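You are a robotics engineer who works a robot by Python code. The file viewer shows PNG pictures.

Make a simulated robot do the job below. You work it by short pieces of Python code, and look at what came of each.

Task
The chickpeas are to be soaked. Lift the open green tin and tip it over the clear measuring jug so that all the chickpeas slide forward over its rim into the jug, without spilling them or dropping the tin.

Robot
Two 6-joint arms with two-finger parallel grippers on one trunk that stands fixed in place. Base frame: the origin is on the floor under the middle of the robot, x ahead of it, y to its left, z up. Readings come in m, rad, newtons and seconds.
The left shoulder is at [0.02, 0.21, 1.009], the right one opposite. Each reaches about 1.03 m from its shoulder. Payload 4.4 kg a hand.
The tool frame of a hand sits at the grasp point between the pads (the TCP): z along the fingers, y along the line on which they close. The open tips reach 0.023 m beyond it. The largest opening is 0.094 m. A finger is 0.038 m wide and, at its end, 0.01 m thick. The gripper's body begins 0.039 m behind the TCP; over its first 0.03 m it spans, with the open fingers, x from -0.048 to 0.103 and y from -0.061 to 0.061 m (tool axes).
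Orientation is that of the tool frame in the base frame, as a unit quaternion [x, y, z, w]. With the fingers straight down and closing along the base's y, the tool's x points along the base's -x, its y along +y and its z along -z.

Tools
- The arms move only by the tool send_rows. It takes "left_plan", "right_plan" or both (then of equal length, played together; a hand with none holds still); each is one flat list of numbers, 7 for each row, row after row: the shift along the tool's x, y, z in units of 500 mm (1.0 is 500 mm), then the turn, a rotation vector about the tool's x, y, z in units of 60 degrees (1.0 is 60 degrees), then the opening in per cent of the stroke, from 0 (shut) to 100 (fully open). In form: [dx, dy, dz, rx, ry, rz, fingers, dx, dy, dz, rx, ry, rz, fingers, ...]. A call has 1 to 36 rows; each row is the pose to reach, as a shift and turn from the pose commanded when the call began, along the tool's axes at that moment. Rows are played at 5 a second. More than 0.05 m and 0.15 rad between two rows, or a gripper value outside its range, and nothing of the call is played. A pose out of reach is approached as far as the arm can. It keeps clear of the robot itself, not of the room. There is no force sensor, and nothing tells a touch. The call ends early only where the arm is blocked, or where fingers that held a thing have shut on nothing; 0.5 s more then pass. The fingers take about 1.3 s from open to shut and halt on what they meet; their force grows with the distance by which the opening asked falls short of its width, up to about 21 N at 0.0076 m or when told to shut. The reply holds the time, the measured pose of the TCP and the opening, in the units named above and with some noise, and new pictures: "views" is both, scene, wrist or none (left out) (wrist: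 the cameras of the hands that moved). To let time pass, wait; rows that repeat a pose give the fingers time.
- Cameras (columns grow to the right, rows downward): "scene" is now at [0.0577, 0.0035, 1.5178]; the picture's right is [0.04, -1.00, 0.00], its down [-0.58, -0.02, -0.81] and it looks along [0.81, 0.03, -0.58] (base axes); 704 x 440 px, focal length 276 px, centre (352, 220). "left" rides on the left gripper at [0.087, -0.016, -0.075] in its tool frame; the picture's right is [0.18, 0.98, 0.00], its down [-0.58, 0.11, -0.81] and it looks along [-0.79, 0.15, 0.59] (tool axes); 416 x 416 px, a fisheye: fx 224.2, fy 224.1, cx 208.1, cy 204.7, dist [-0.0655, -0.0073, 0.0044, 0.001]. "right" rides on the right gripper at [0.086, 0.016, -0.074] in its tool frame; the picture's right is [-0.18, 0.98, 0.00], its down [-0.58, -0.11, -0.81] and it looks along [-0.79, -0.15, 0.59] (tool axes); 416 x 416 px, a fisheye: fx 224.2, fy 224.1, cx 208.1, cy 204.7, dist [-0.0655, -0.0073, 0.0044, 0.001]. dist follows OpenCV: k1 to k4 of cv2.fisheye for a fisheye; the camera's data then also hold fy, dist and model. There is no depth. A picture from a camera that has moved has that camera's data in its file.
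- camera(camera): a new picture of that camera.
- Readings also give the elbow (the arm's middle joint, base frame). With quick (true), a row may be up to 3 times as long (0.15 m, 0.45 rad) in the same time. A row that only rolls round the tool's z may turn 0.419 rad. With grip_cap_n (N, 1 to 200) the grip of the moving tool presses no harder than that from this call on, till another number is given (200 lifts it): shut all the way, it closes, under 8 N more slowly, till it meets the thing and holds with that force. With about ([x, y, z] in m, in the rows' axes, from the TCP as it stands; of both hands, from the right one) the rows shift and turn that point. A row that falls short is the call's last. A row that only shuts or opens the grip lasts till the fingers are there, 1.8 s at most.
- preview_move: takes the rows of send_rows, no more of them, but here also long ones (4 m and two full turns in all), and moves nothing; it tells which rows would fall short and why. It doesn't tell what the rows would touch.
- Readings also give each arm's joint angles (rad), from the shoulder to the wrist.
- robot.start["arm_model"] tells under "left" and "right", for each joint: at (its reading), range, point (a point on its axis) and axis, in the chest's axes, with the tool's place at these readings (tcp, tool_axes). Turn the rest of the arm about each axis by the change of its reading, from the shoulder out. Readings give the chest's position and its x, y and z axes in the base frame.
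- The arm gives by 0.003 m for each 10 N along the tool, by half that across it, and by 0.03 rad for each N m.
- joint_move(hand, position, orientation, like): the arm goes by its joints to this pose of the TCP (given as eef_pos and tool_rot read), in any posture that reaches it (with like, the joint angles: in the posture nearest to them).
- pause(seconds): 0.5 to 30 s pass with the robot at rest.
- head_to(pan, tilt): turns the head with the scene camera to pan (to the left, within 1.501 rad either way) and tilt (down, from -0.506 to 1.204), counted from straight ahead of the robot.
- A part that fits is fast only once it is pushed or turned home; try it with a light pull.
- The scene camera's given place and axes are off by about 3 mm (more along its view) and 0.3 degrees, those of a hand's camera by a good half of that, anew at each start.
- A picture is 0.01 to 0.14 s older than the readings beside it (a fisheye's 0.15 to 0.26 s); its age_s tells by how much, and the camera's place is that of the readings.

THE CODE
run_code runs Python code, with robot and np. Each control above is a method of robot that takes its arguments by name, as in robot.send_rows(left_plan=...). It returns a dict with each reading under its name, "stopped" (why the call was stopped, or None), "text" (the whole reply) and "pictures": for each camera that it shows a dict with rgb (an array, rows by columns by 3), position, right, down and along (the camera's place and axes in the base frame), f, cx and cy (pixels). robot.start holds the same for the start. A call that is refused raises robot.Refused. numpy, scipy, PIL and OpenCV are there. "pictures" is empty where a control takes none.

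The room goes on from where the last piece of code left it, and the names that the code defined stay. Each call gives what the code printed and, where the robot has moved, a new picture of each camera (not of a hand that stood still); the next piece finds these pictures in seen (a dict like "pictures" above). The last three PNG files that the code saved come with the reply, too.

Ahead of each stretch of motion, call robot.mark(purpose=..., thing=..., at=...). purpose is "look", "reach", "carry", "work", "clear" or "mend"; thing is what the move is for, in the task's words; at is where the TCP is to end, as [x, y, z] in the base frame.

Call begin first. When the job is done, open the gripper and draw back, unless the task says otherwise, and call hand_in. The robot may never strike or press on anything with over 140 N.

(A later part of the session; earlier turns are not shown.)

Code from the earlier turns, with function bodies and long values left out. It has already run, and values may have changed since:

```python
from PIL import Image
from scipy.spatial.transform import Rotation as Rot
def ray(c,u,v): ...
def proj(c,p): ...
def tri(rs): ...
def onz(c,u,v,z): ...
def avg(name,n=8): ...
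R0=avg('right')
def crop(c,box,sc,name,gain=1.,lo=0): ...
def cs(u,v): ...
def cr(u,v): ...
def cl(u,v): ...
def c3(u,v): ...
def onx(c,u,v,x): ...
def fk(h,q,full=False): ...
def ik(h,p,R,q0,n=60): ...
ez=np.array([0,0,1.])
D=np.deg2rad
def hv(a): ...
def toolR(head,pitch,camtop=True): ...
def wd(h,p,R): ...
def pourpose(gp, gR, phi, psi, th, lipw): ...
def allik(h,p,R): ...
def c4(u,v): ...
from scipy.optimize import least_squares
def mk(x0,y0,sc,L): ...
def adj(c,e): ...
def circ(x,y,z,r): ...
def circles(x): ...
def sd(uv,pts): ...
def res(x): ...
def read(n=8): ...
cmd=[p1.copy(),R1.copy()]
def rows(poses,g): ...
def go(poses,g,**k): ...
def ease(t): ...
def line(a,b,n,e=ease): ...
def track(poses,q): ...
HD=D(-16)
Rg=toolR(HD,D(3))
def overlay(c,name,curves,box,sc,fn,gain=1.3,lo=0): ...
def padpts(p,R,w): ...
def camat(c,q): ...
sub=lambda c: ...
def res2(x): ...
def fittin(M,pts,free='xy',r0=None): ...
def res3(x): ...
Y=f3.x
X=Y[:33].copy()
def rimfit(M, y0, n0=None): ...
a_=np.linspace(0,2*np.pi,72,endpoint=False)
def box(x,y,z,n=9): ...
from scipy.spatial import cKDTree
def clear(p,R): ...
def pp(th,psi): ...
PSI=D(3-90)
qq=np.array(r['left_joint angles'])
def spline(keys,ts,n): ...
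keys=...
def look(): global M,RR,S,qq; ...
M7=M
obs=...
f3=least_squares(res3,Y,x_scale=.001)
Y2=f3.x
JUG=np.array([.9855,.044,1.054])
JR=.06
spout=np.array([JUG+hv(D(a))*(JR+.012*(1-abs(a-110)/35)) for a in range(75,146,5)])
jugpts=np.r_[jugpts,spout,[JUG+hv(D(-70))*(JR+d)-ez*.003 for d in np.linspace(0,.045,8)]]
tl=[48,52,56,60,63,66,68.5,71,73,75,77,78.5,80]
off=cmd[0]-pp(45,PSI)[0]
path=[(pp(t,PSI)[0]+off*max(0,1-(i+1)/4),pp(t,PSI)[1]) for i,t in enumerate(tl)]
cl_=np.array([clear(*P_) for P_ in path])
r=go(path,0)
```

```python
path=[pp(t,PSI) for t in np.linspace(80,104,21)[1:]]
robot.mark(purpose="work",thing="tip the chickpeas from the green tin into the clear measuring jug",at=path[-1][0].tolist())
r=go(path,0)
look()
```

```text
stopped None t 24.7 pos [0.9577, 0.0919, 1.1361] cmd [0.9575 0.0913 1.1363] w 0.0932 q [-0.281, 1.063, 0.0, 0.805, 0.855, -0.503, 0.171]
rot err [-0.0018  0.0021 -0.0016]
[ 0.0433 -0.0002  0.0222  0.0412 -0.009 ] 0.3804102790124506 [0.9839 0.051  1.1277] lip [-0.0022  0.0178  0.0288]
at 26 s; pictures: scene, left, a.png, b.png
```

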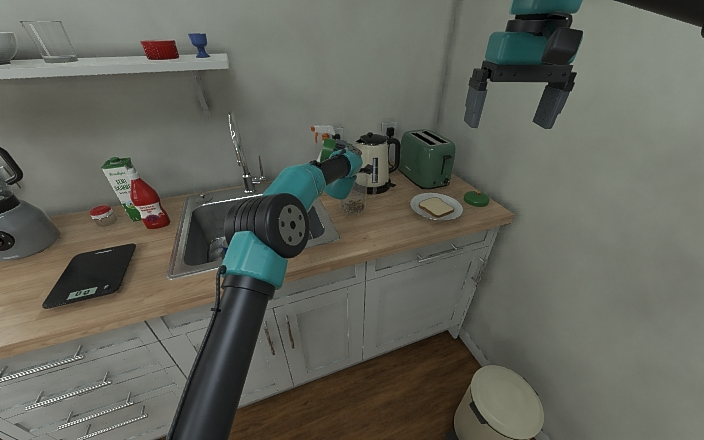

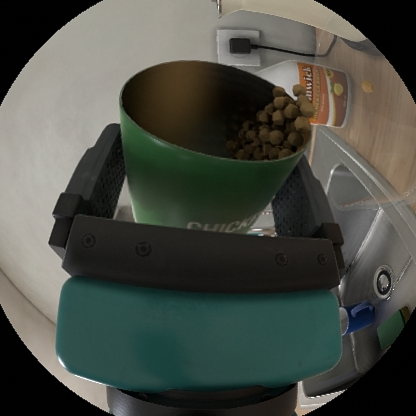

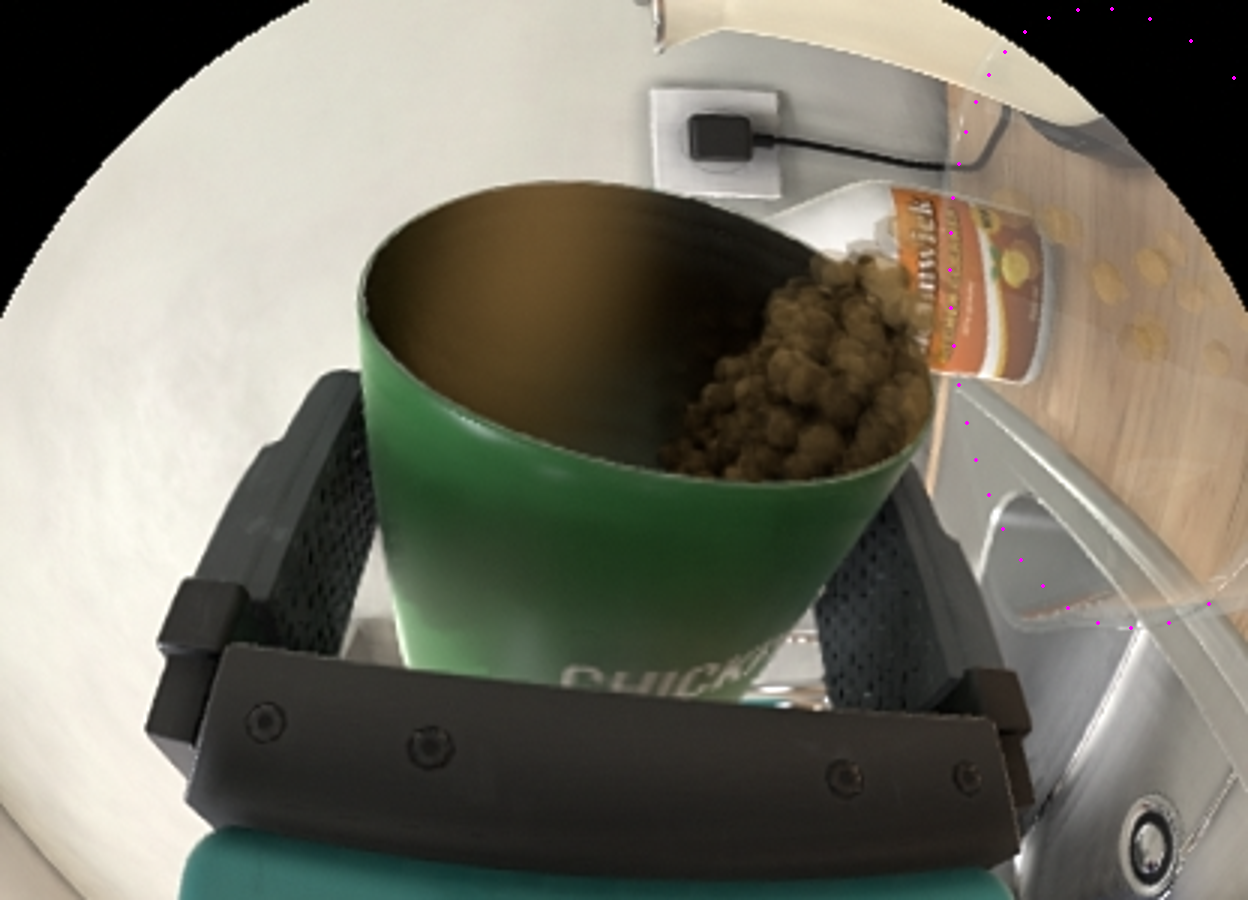

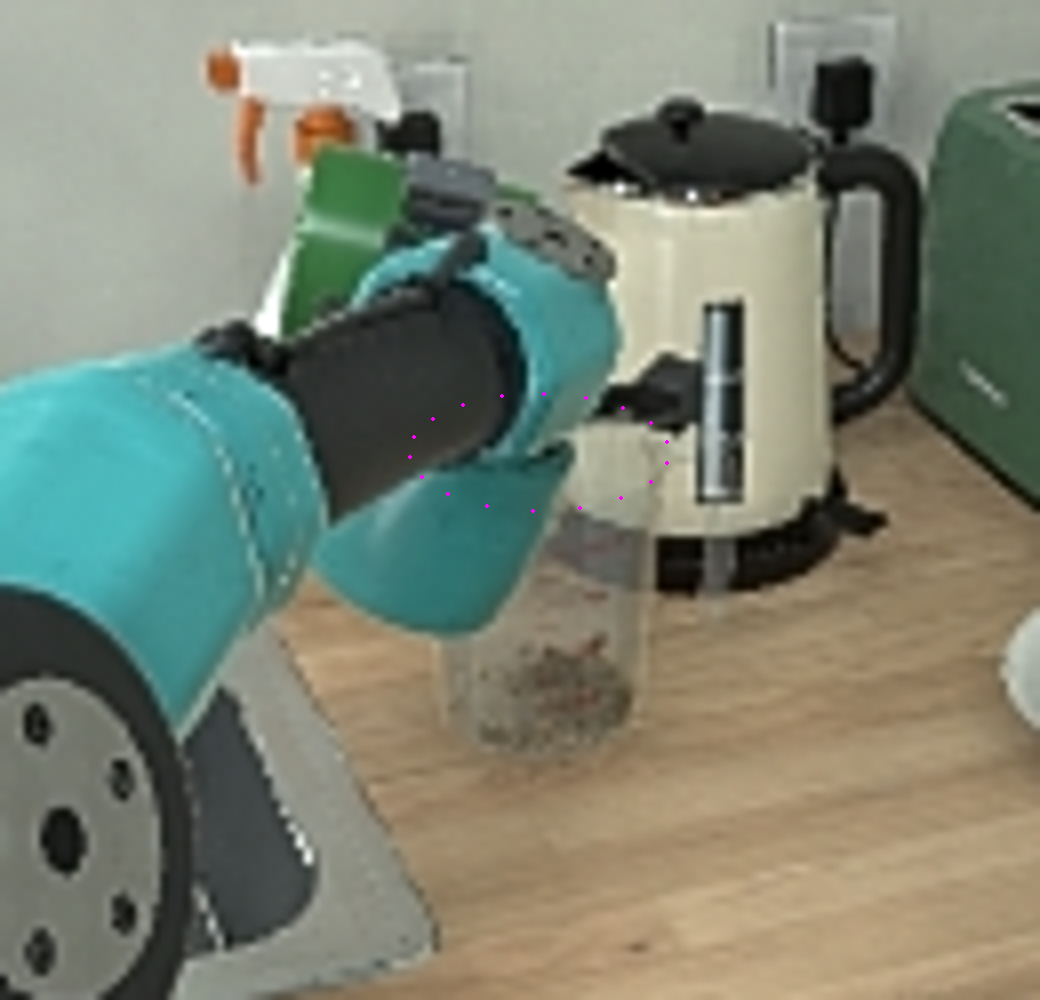

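```python
path=[pp(104+20*u**1.3,PSI) for u in np.linspace(0,1,21)[1:]]
robot.mark(purpose="work",thing="tip the chickpeas from the green tin into the clear measuring jug",at=path[-1][0].tolist())
r=go(path,0)
look()
```

```text
stopped None t 30.2 pos [0.9577, 0.0672, 1.1398] cmd [0.9588 0.067  1.1406] w 0.0932 q [-0.307, 1.087, 0.0, 0.771, 0.867, -0.515, -0.192]
rot err [ 0.0006  0.002  -0.0007]
[ 0.0428 -0.0004  0.023   0.0453 -0.0066] 0.20524091074000764 [0.9847 0.0326 1.1184] lip [-0.0021  0.0141  0.0259]
at 30 s; pictures: scene, left, a.png, b.png
```

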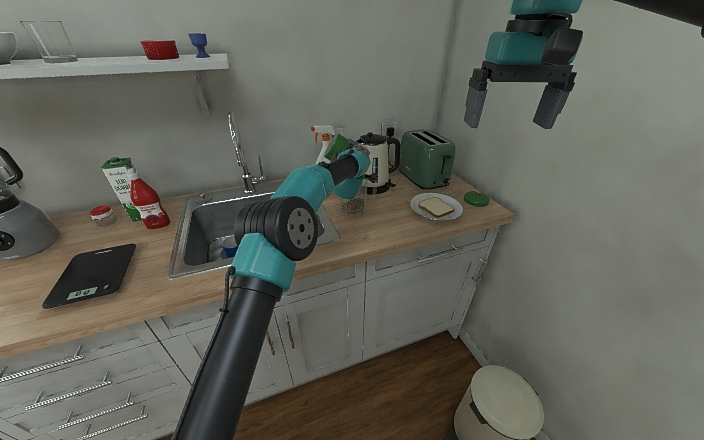

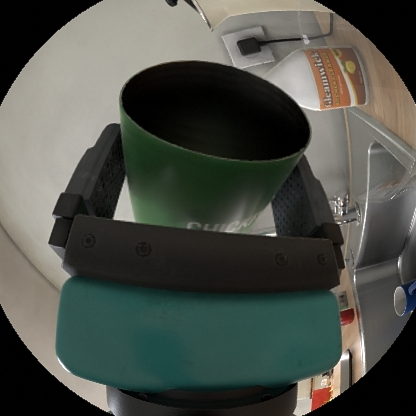

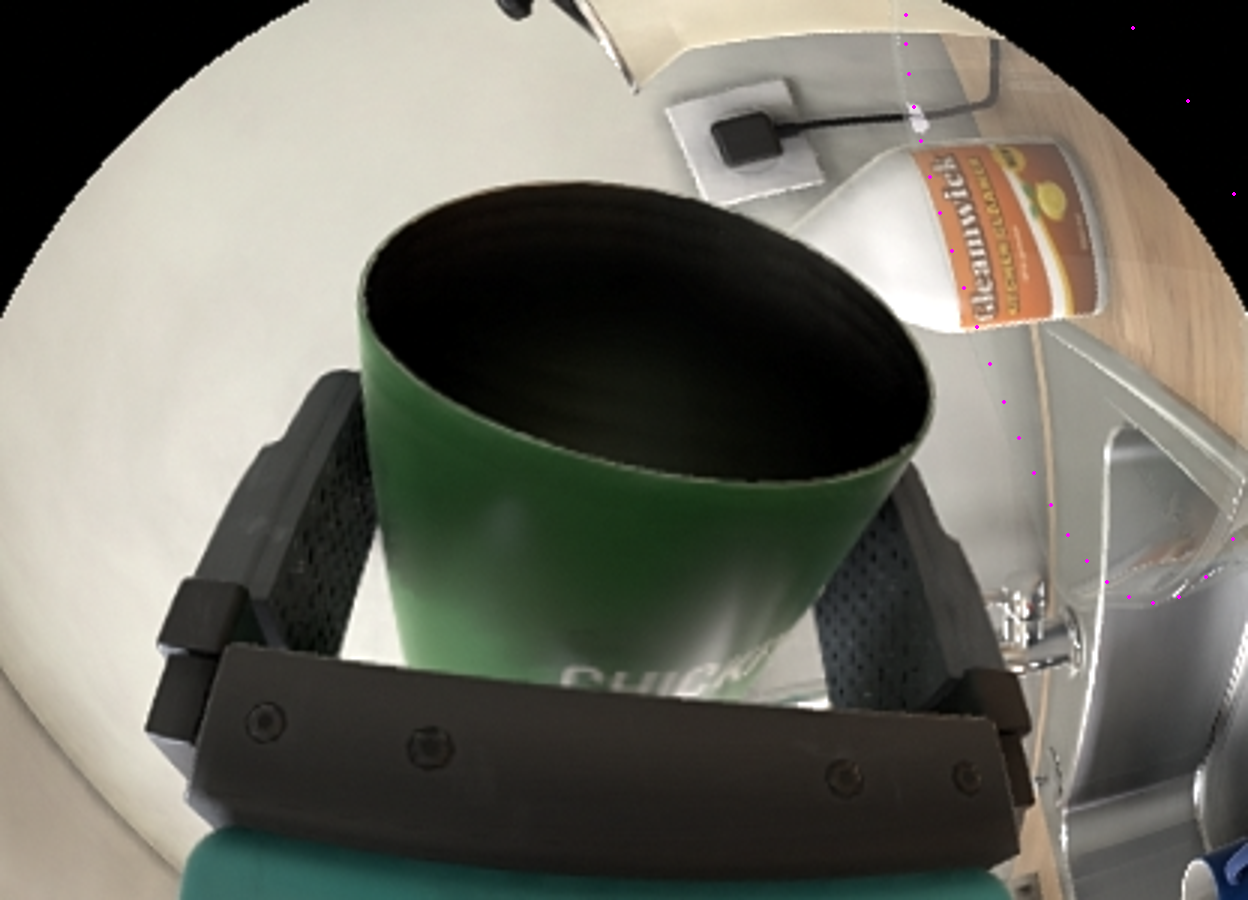

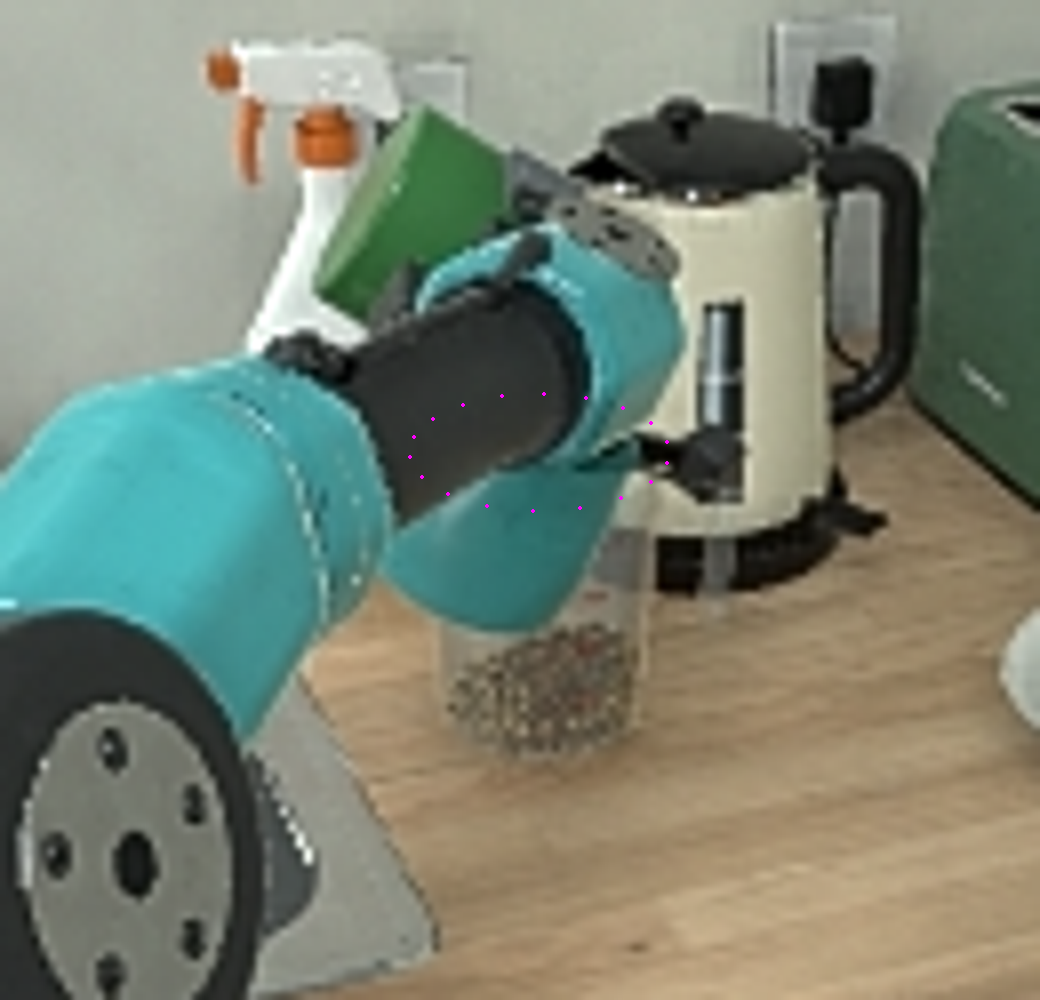

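```python
def rolled(hd,th):
    psi=D(hd-90);return Rot.from_rotvec(np.cross(ez,hv(psi))*D(th)).as_matrix()@toolR(D(hd),D(3))
pset=np.array([.8027,-.0142,.9693])
keys=[tuple(cmd),(np.array([.938,.064,1.158]),rolled(2,104)),(np.array([.865,.035,1.148]),rolled(-5,58)),(np.array([.812,-.004,1.075]),rolled(-13,12)),(pset+ez*.03,Rg),(pset+ez*.006,Rg),(pset,Rg)]
path=spline(keys,[0,4,11,18,23,26,28],28)
q=qq.copy();last=cmd;mn=1;mx=0
for P_ in path:
    q,e=ik('left',*P_,q,200);c_=clear(*P_);a=Rot.from_matrix(last[1].T@P_[1]).magnitude();mn=min(mn,*c_);mx=max(mx,a)
    print(P_[0].round(3),q.round(2),round(e,4),np.round(c_,3),round(a,3));last=P_;assert e<1e-3
assert mn>.009 and mx<.15
robot.mark(purpose="carry",thing="open green tin",at=pset.tolist())
r=go(path,0)
look()
```

```text
[0.955 0.067 1.147] [-0.31  1.07  0.    0.78  0.88 -0.52 -0.12] 0.0 [0.049 0.016] 0.08
[0.95  0.066 1.153] [-0.31  1.06  0.    0.81  0.88 -0.52 -0.04] 0.0 [0.052 0.024] 0.085
[0.944 0.065 1.156] [-0.32  1.04  0.    0.84  0.88 -0.52  0.05] 0.0 [0.055 0.032] 0.09
[0.938 0.064 1.158] [-0.32  1.02  0.    0.87  0.87 -0.53  0.16] 0.0 [0.056 0.04 ] 0.095
[0.93  0.062 1.158] [-0.33  1.    0.    0.92  0.85 -0.54  0.29] 0.0 [0.055 0.041] 0.103
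[0.92  0.059 1.157] [-0.34  0.97  0.    0.97  0.82 -0.56  0.44] 0.0 [0.055 0.042] 0.111
[0.909 0.055 1.156] [-0.35  0.95  0.    1.04  0.79 -0.57  0.59] 0.0 [0.051 0.039] 0.117
[0.897 0.05  1.154] [-0.35  0.92  0.    1.1   0.76 -0.58  0.76] 0.0 [0.044 0.037] 0.121
[0.886 0.045 1.153] [-0.36  0.9   0.    1.16  0.72 -0.59  0.92] 0.0 [0.039 0.038] 0.122
[0.875 0.04  1.15 ] [-0.37  0.88  0.    1.21  0.68 -0.6   1.09] 0.0 [0.034 0.044] 0.121
[0.865 0.035 1.148] [-0.38  0.86  0.    1.26  0.64 -0.61  1.24] 0.0 [0.031 0.053] 0.118
[0.856 0.03  1.144] [-0.39  0.85  0.    1.3   0.6  -0.62  1.41] 0.0 [0.028 0.063] 0.122
[0.847 0.024 1.136] [-0.39  0.84  0.    1.35  0.56 -0.63  1.58] 0.0 [0.026 0.075] 0.132
[0.838 0.017 1.126] [-0.4   0.84  0.    1.4   0.51 -0.65  1.76] 0.0 [0.024 0.085] 0.135
[0.829 0.011 1.114] [-0.4   0.84  0.    1.44  0.46 -0.67  1.95] 0.0 [0.024 0.092] 0.13
[0.822 0.005 1.101] [-0.4   0.85  0.    1.48  0.41 -0.69  2.12] 0.0 [0.029 0.085] 0.119
[ 0.816 -0.     1.088] [-0.4   0.85  0.    1.52  0.36 -0.71  2.26] 0.0 [0.038 0.081] 0.101
[ 0.812 -0.004  1.075] [-0.4   0.86  0.    1.54  0.32 -0.74  2.37] 0.0 [0.046 0.078] 0.076
[ 0.809 -0.007  1.061] [-0.4   0.88  0.    1.56  0.28 -0.76  2.47] 0.0 [0.052 0.079] 0.061
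[ 0.807 -0.01   1.044] [-0.39  0.9   0.    1.58  0.24 -0.79  2.56] 0.0 [0.057 0.08 ] 0.058
[ 0.805 -0.012  1.027] [-0.38  0.92  0.    1.6   0.21 -0.82  2.63] 0.0 [0.061 0.081] 0.049
[ 0.803 -0.014  1.012] [-0.38  0.94  0.    1.61  0.18 -0.84  2.69] 0.0 [0.062 0.083] 0.034
[ 0.803 -0.014  0.999] [-0.37  0.96  0.    1.61  0.16 -0.86  2.71] 0.0 [0.064 0.084] 0.013
[ 0.803 -0.014  0.989] [-0.37  0.97  0.    1.62  0.16 -0.88  2.72] 0.0 [0.064 0.085] 0.0
[ 0.803 -0.014  0.981] [-0.36  0.99  0.    1.62  0.15 -0.89  2.73] 0.0 [0.065 0.085] 0.0
[ 0.803 -0.014  0.975] [-0.36  0.99  0.    1.62  0.14 -0.9   2.73] 0.0 [0.065 0.086] 0.0
[ 0.803 -0.014  0.971] [-0.36  1.    0.    1.62  0.14 -0.91  2.73] 0.0 [0.065 0.086] 0.0
[ 0.803 -0.014  0.969] [-0.36  1.    0.    1.62  0.14 -0.91  2.73] 0.0 [0.065 0.086] 0.0
stopped None t 36.0 pos [0.8031, -0.0128, 0.9705] cmd [ 0.8027 -0.0142  0.9693] w 0.0932 q [-0.356, 1.0, 0.0, 1.618, 0.143, -0.908, 2.73]
rot err [ 0.0025  0.0009 -0.0001]
[ 0.0417 -0.0002  0.0241  0.0457 -0.0078] 0.16063602118972245 [ 0.828  -0.0196  1.0114] lip [-0.1191 -0.038  -0.0431]
at 36 s; pictures: scene, left, a.png, b.png
```

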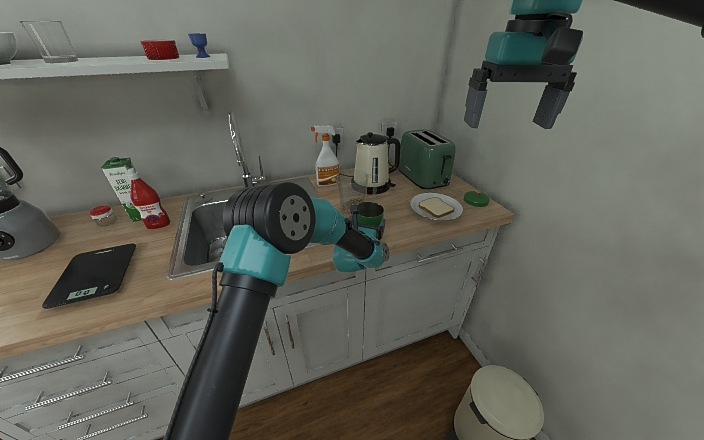

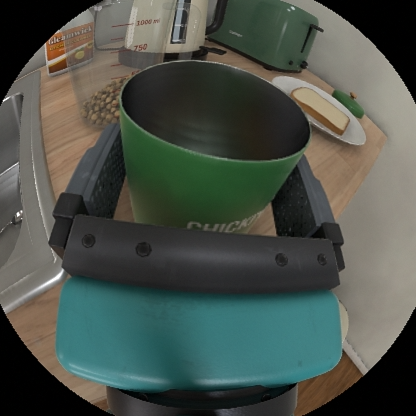

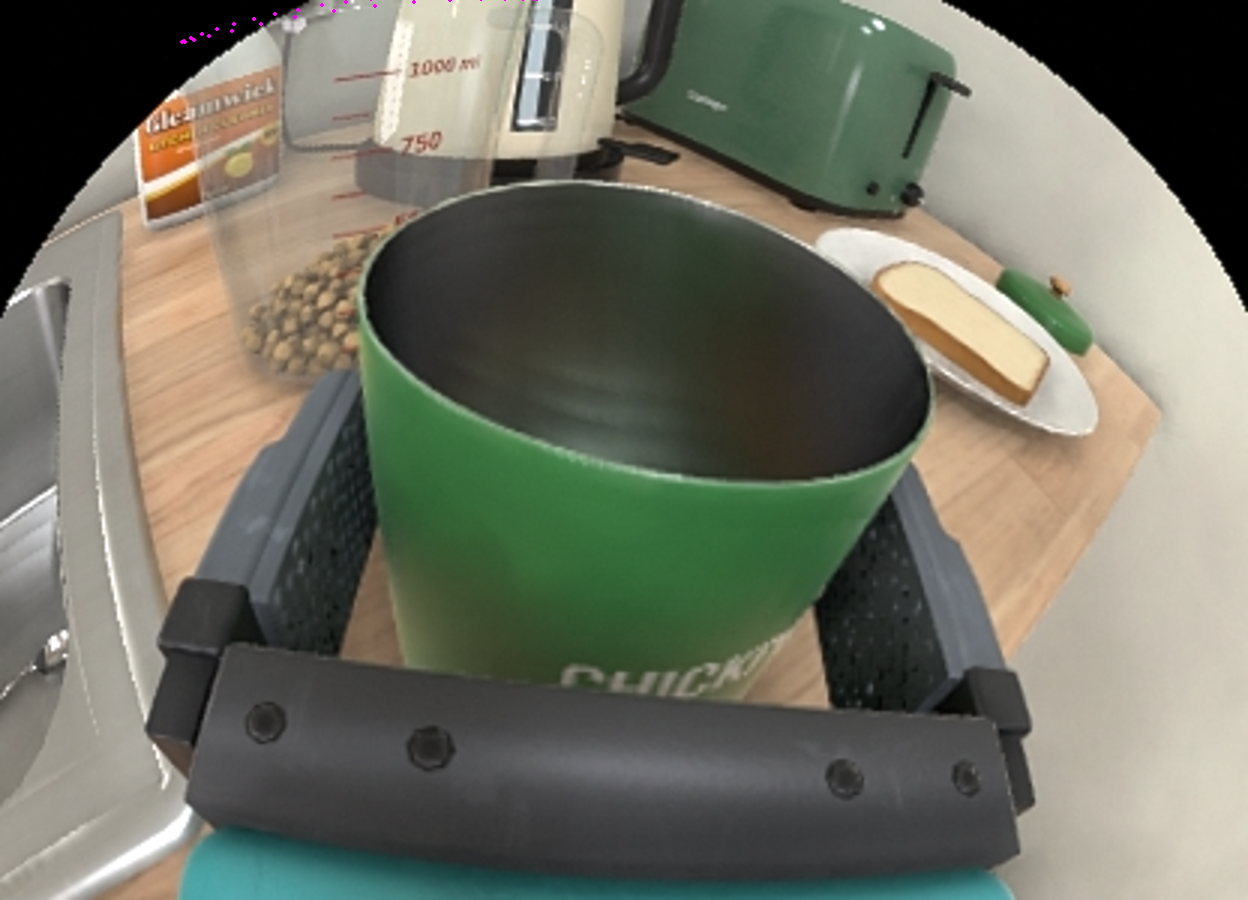

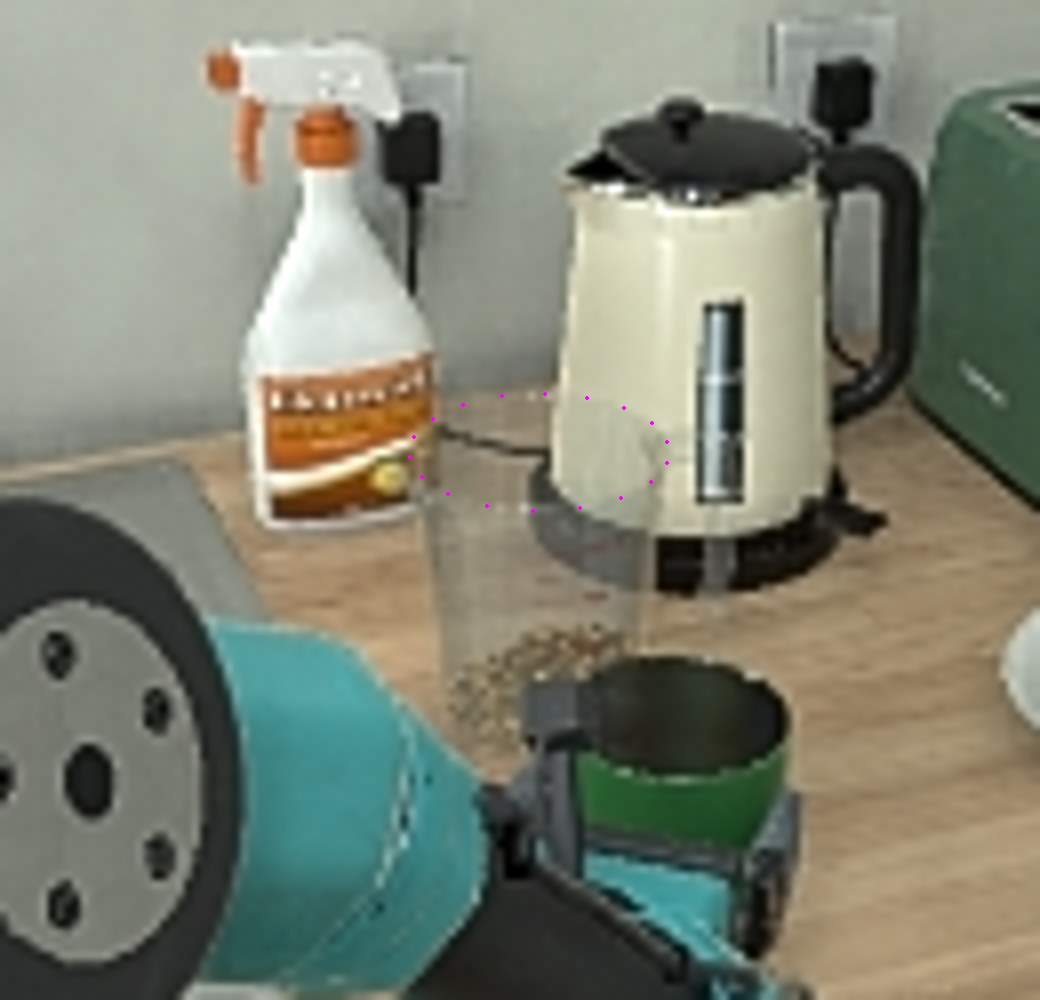

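```python
pend=np.array([.828,-.02,1.16])-hv(HD)*.045
robot.mark(purpose="clear",thing="open green tin",at=pend.tolist())
pb=pset-hv(HD)*.03+ez*.002
path=[tuple(cmd)]+line(cmd,(pb,Rg),4,lambda t:t**1.6)
r=go(path,100)
```

```text
stopped None t 37.4 pos [0.7743, -0.0044, 0.9715] cmd [ 0.7739 -0.0059  0.9713] w 0.094 q [-0.361, 0.958, 0.0, 1.724, 0.141, -0.972, 2.738]
rot err [ 0.0025  0.0009 -0.0001]
at 37 s; pictures: scene, left
```

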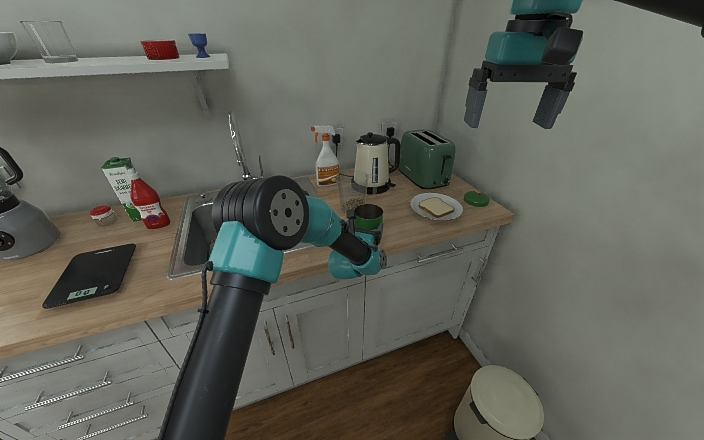

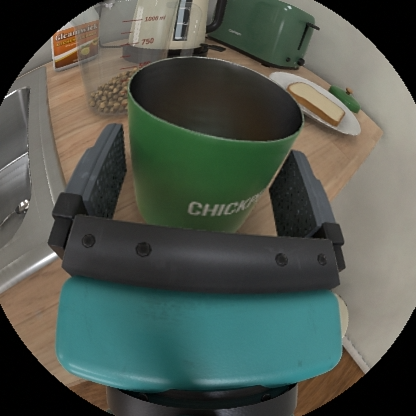

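```python
qq=np.array(r['left_joint angles']);M=camat(avg('left',4),qq)
for z0 in [.04,.045,.05]:
    y,e,C=rimfit(M,np.array([.0405,0,z0,D(3),0]));print(y,e,C[:-1].mean(0))
y,e,C=rimfit(M,np.array([.0405,0,.044,D(3),0]))
overlay(M,'left',[C[::12]],(40,0,360,280),4,'a.png')
```

```text
[ 0.0414  0.0001  0.0354  0.0485 -0.0075] 0.1341045035696405 [ 0.8104 -0.0148  1.0123]
[ 0.042  -0.0001  0.041  -0.0057 -0.0137] 0.6633233516282149 [ 0.8158 -0.0162  1.0125]
[ 0.0401 -0.0025  0.0471  0.0078 -0.0455] 0.5957206223997052 [ 0.8223 -0.0155  1.0103]
at 37 s; pictures: a.png
```

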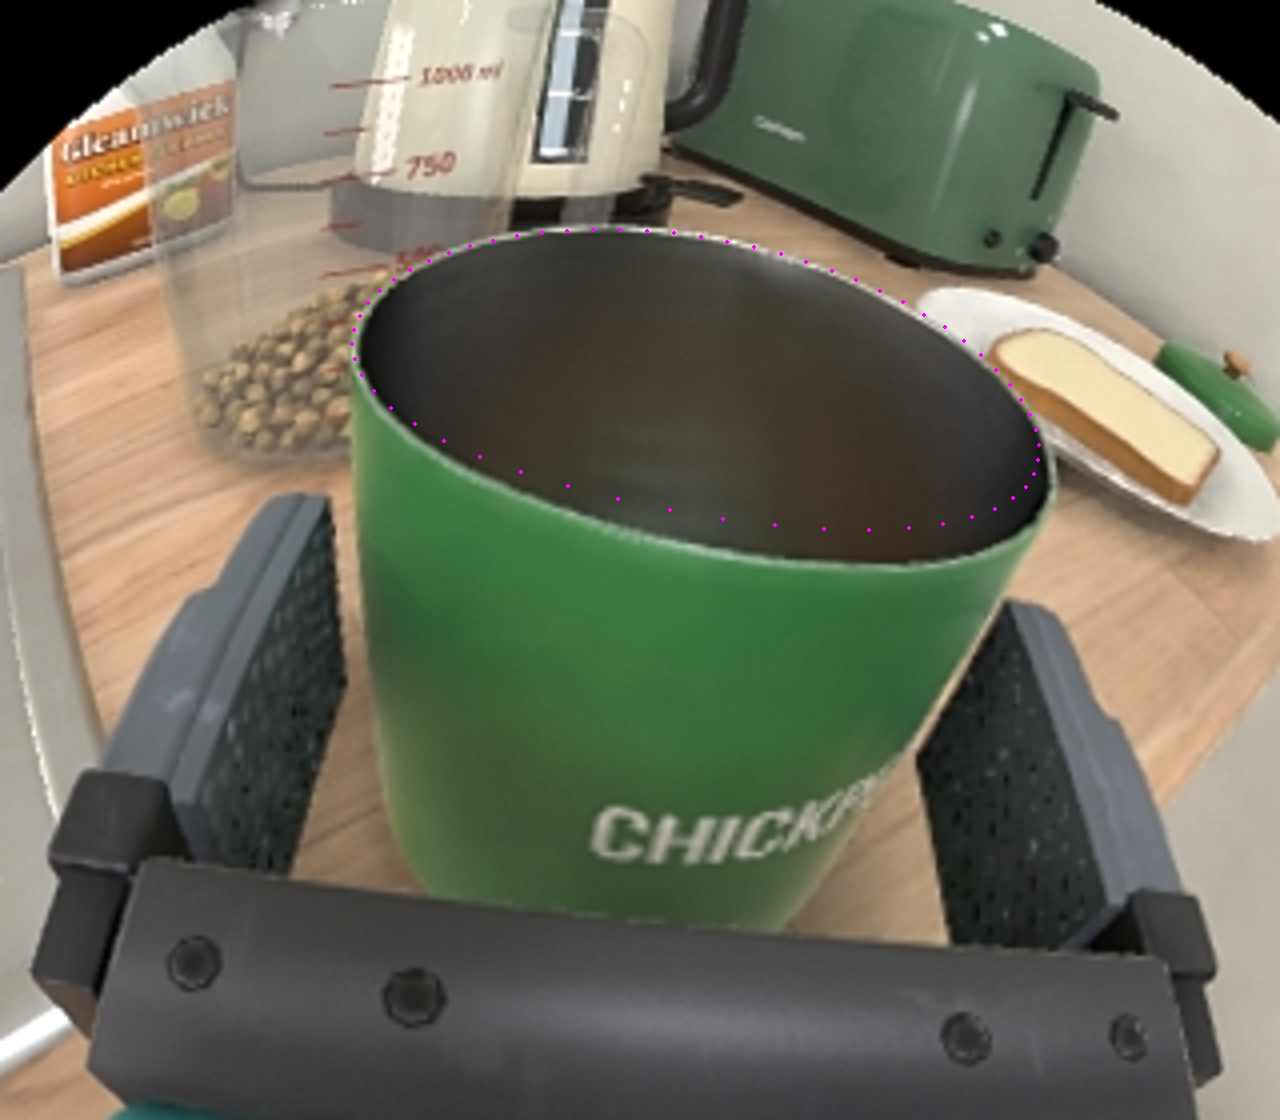

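```python
pend=np.array([.8104,-.0148,1.15])-hv(HD)*.045
keys=[tuple(cmd),(pb-hv(HD)*.02+ez*.006,Rg),(pb-hv(HD)*.032+ez*.07,toolR(HD,D(12))),(pend,toolR(HD,D(35)))]
path=spline(keys,[0,2,5,10],10)
track(path,qq)
robot.mark(purpose="clear",thing="open green tin",at=pend.tolist())
r=go(path,100)
M=avg('left',4);S=avg('scene',6)
crop(M,(40,0,360,260),4,'a.png',1.5)
crop(S,(285,120,505,260),6,'b.png',1.6)
RR=avg('right',4)
d=np.abs(RR['rgbf']-R0['rgbf']).mean(2)
Image.fromarray(np.hstack([RR['rgb'],np.repeat(np.clip(d*6,0,255).astype(np.uint8)[...,None],3,2)])[:250]).resize((1664,500)).save('c.png')
```

```text
[ 0.763 -0.003  0.973] [-0.36  0.94  0.    1.76  0.14 -1.    2.74] 0.0 0.596
[ 0.755 -0.     0.977] [-0.37  0.93  0.    1.79  0.14 -1.01  2.74] 0.0 0.588
[0.749 0.001 0.991] [-0.38  0.89  0.    1.81  0.17 -0.96  2.73] 0.0 0.582
[0.745 0.002 1.016] [-0.4   0.83  0.    1.8   0.24 -0.84  2.68] 1e-05 0.579
[0.743 0.003 1.041] [-0.42  0.77  0.    1.77  0.34 -0.7   2.6 ] 0.0 0.583
[0.744 0.003 1.063] [-0.43  0.73  0.    1.72  0.46 -0.56  2.47] 0.0 0.591
[0.747 0.002 1.084] [-0.43  0.7   0.    1.63  0.7  -0.41  2.24] 0.0 0.605
[0.751 0.001 1.106] [-0.39  0.68  0.    1.51  1.2  -0.27  1.71] 2e-05 0.623
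[ 0.758 -0.     1.128] [-0.33  0.67  0.    1.42  1.91 -0.23  0.97] 0.0 0.647
[ 0.767 -0.002  1.15 ] [-0.31  0.68  0.    1.35  2.35 -0.32  0.51] 0.0 0.676
stopped None t 40.3 pos [0.7699, -0.0028, 1.15] cmd [ 0.7671 -0.0024  1.15  ] w 0.094 q [-0.309, 0.677, 0.0, 1.342, 2.347, -0.323, 0.518]
rot err [ 0.0022  0.0035 -0.002 ]
at 40 s; pictures: scene, left, a.png, b.png, c.png
```

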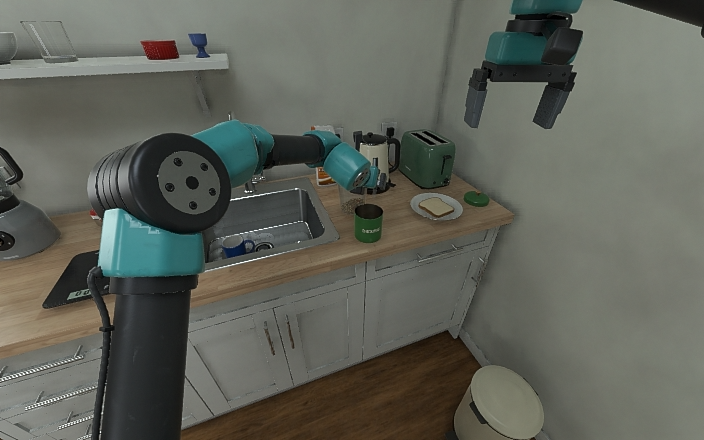

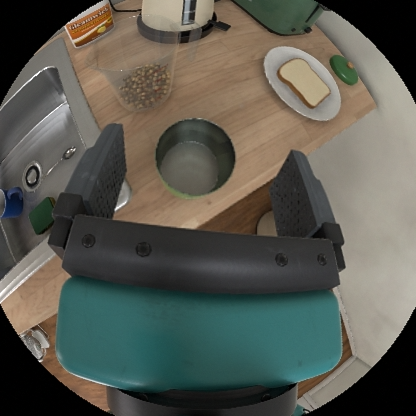

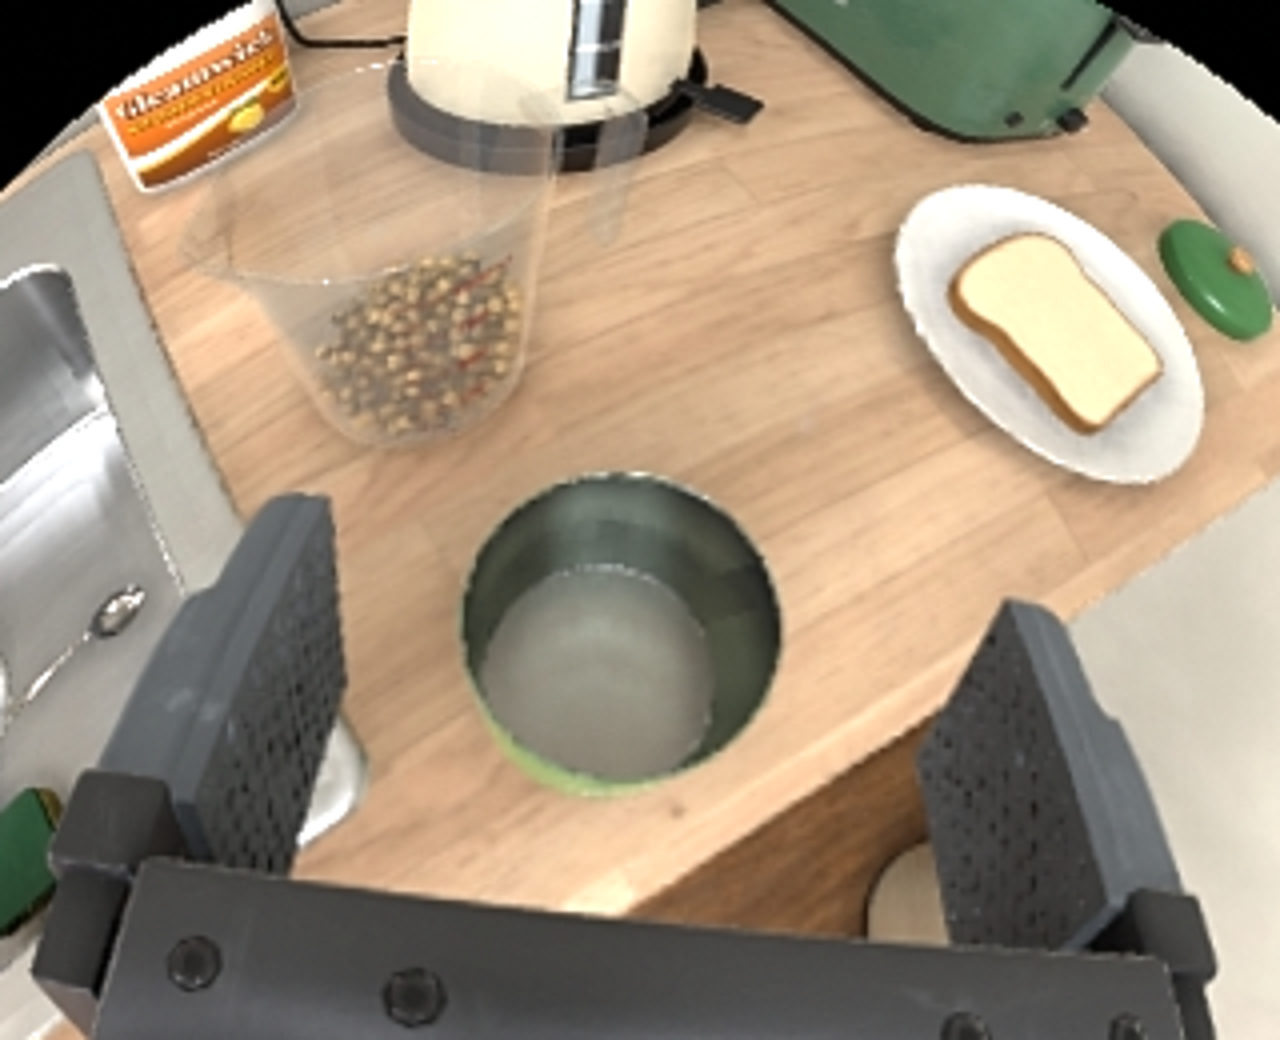

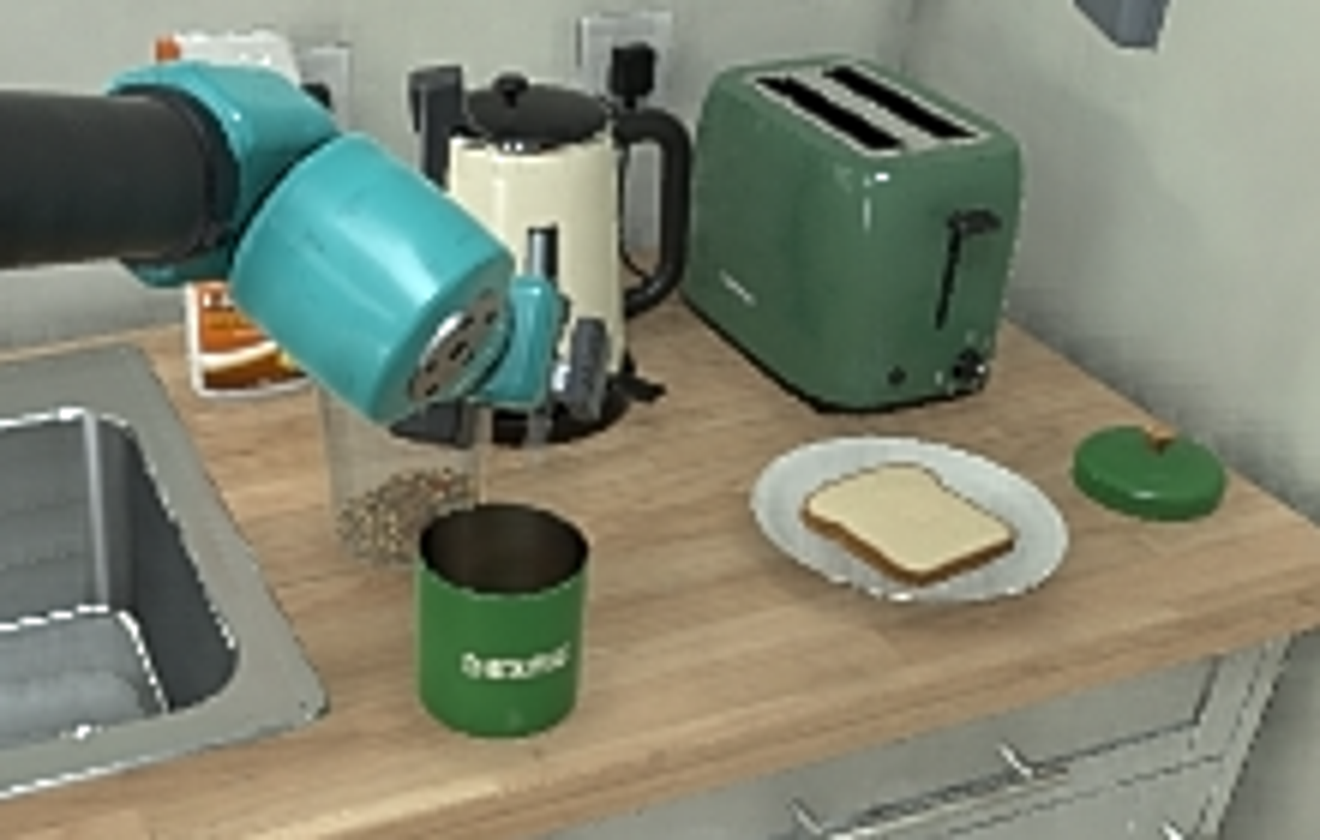

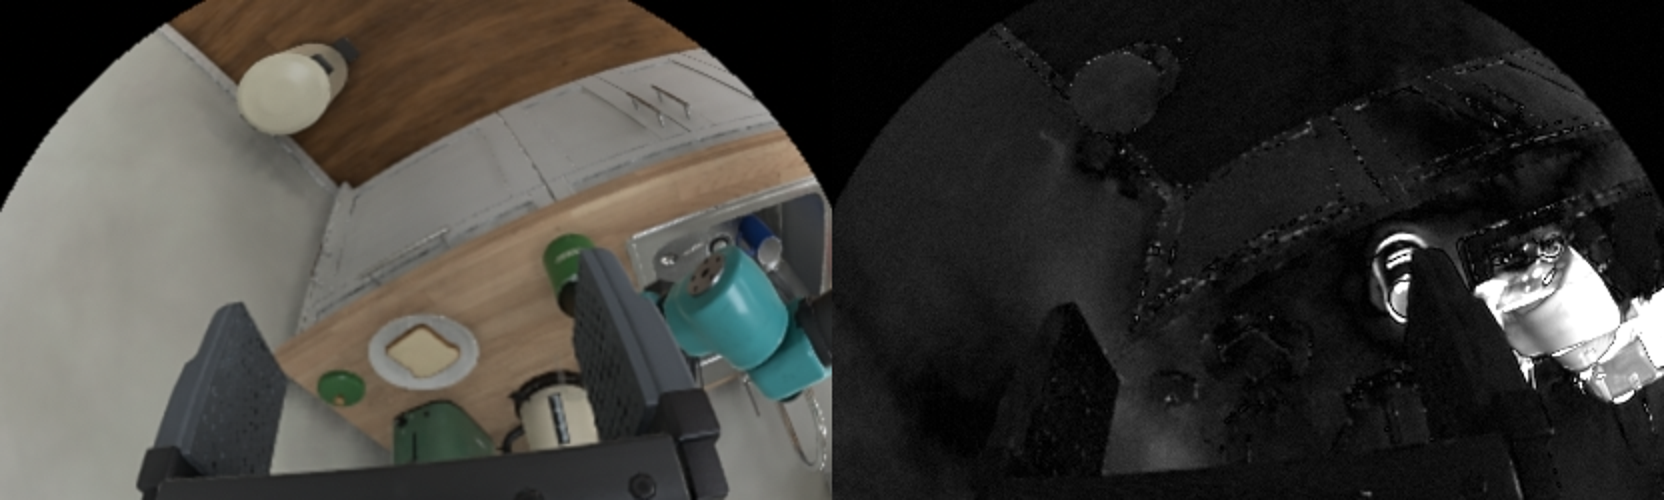

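Request:
hand_in()

```text
Handed in.
```

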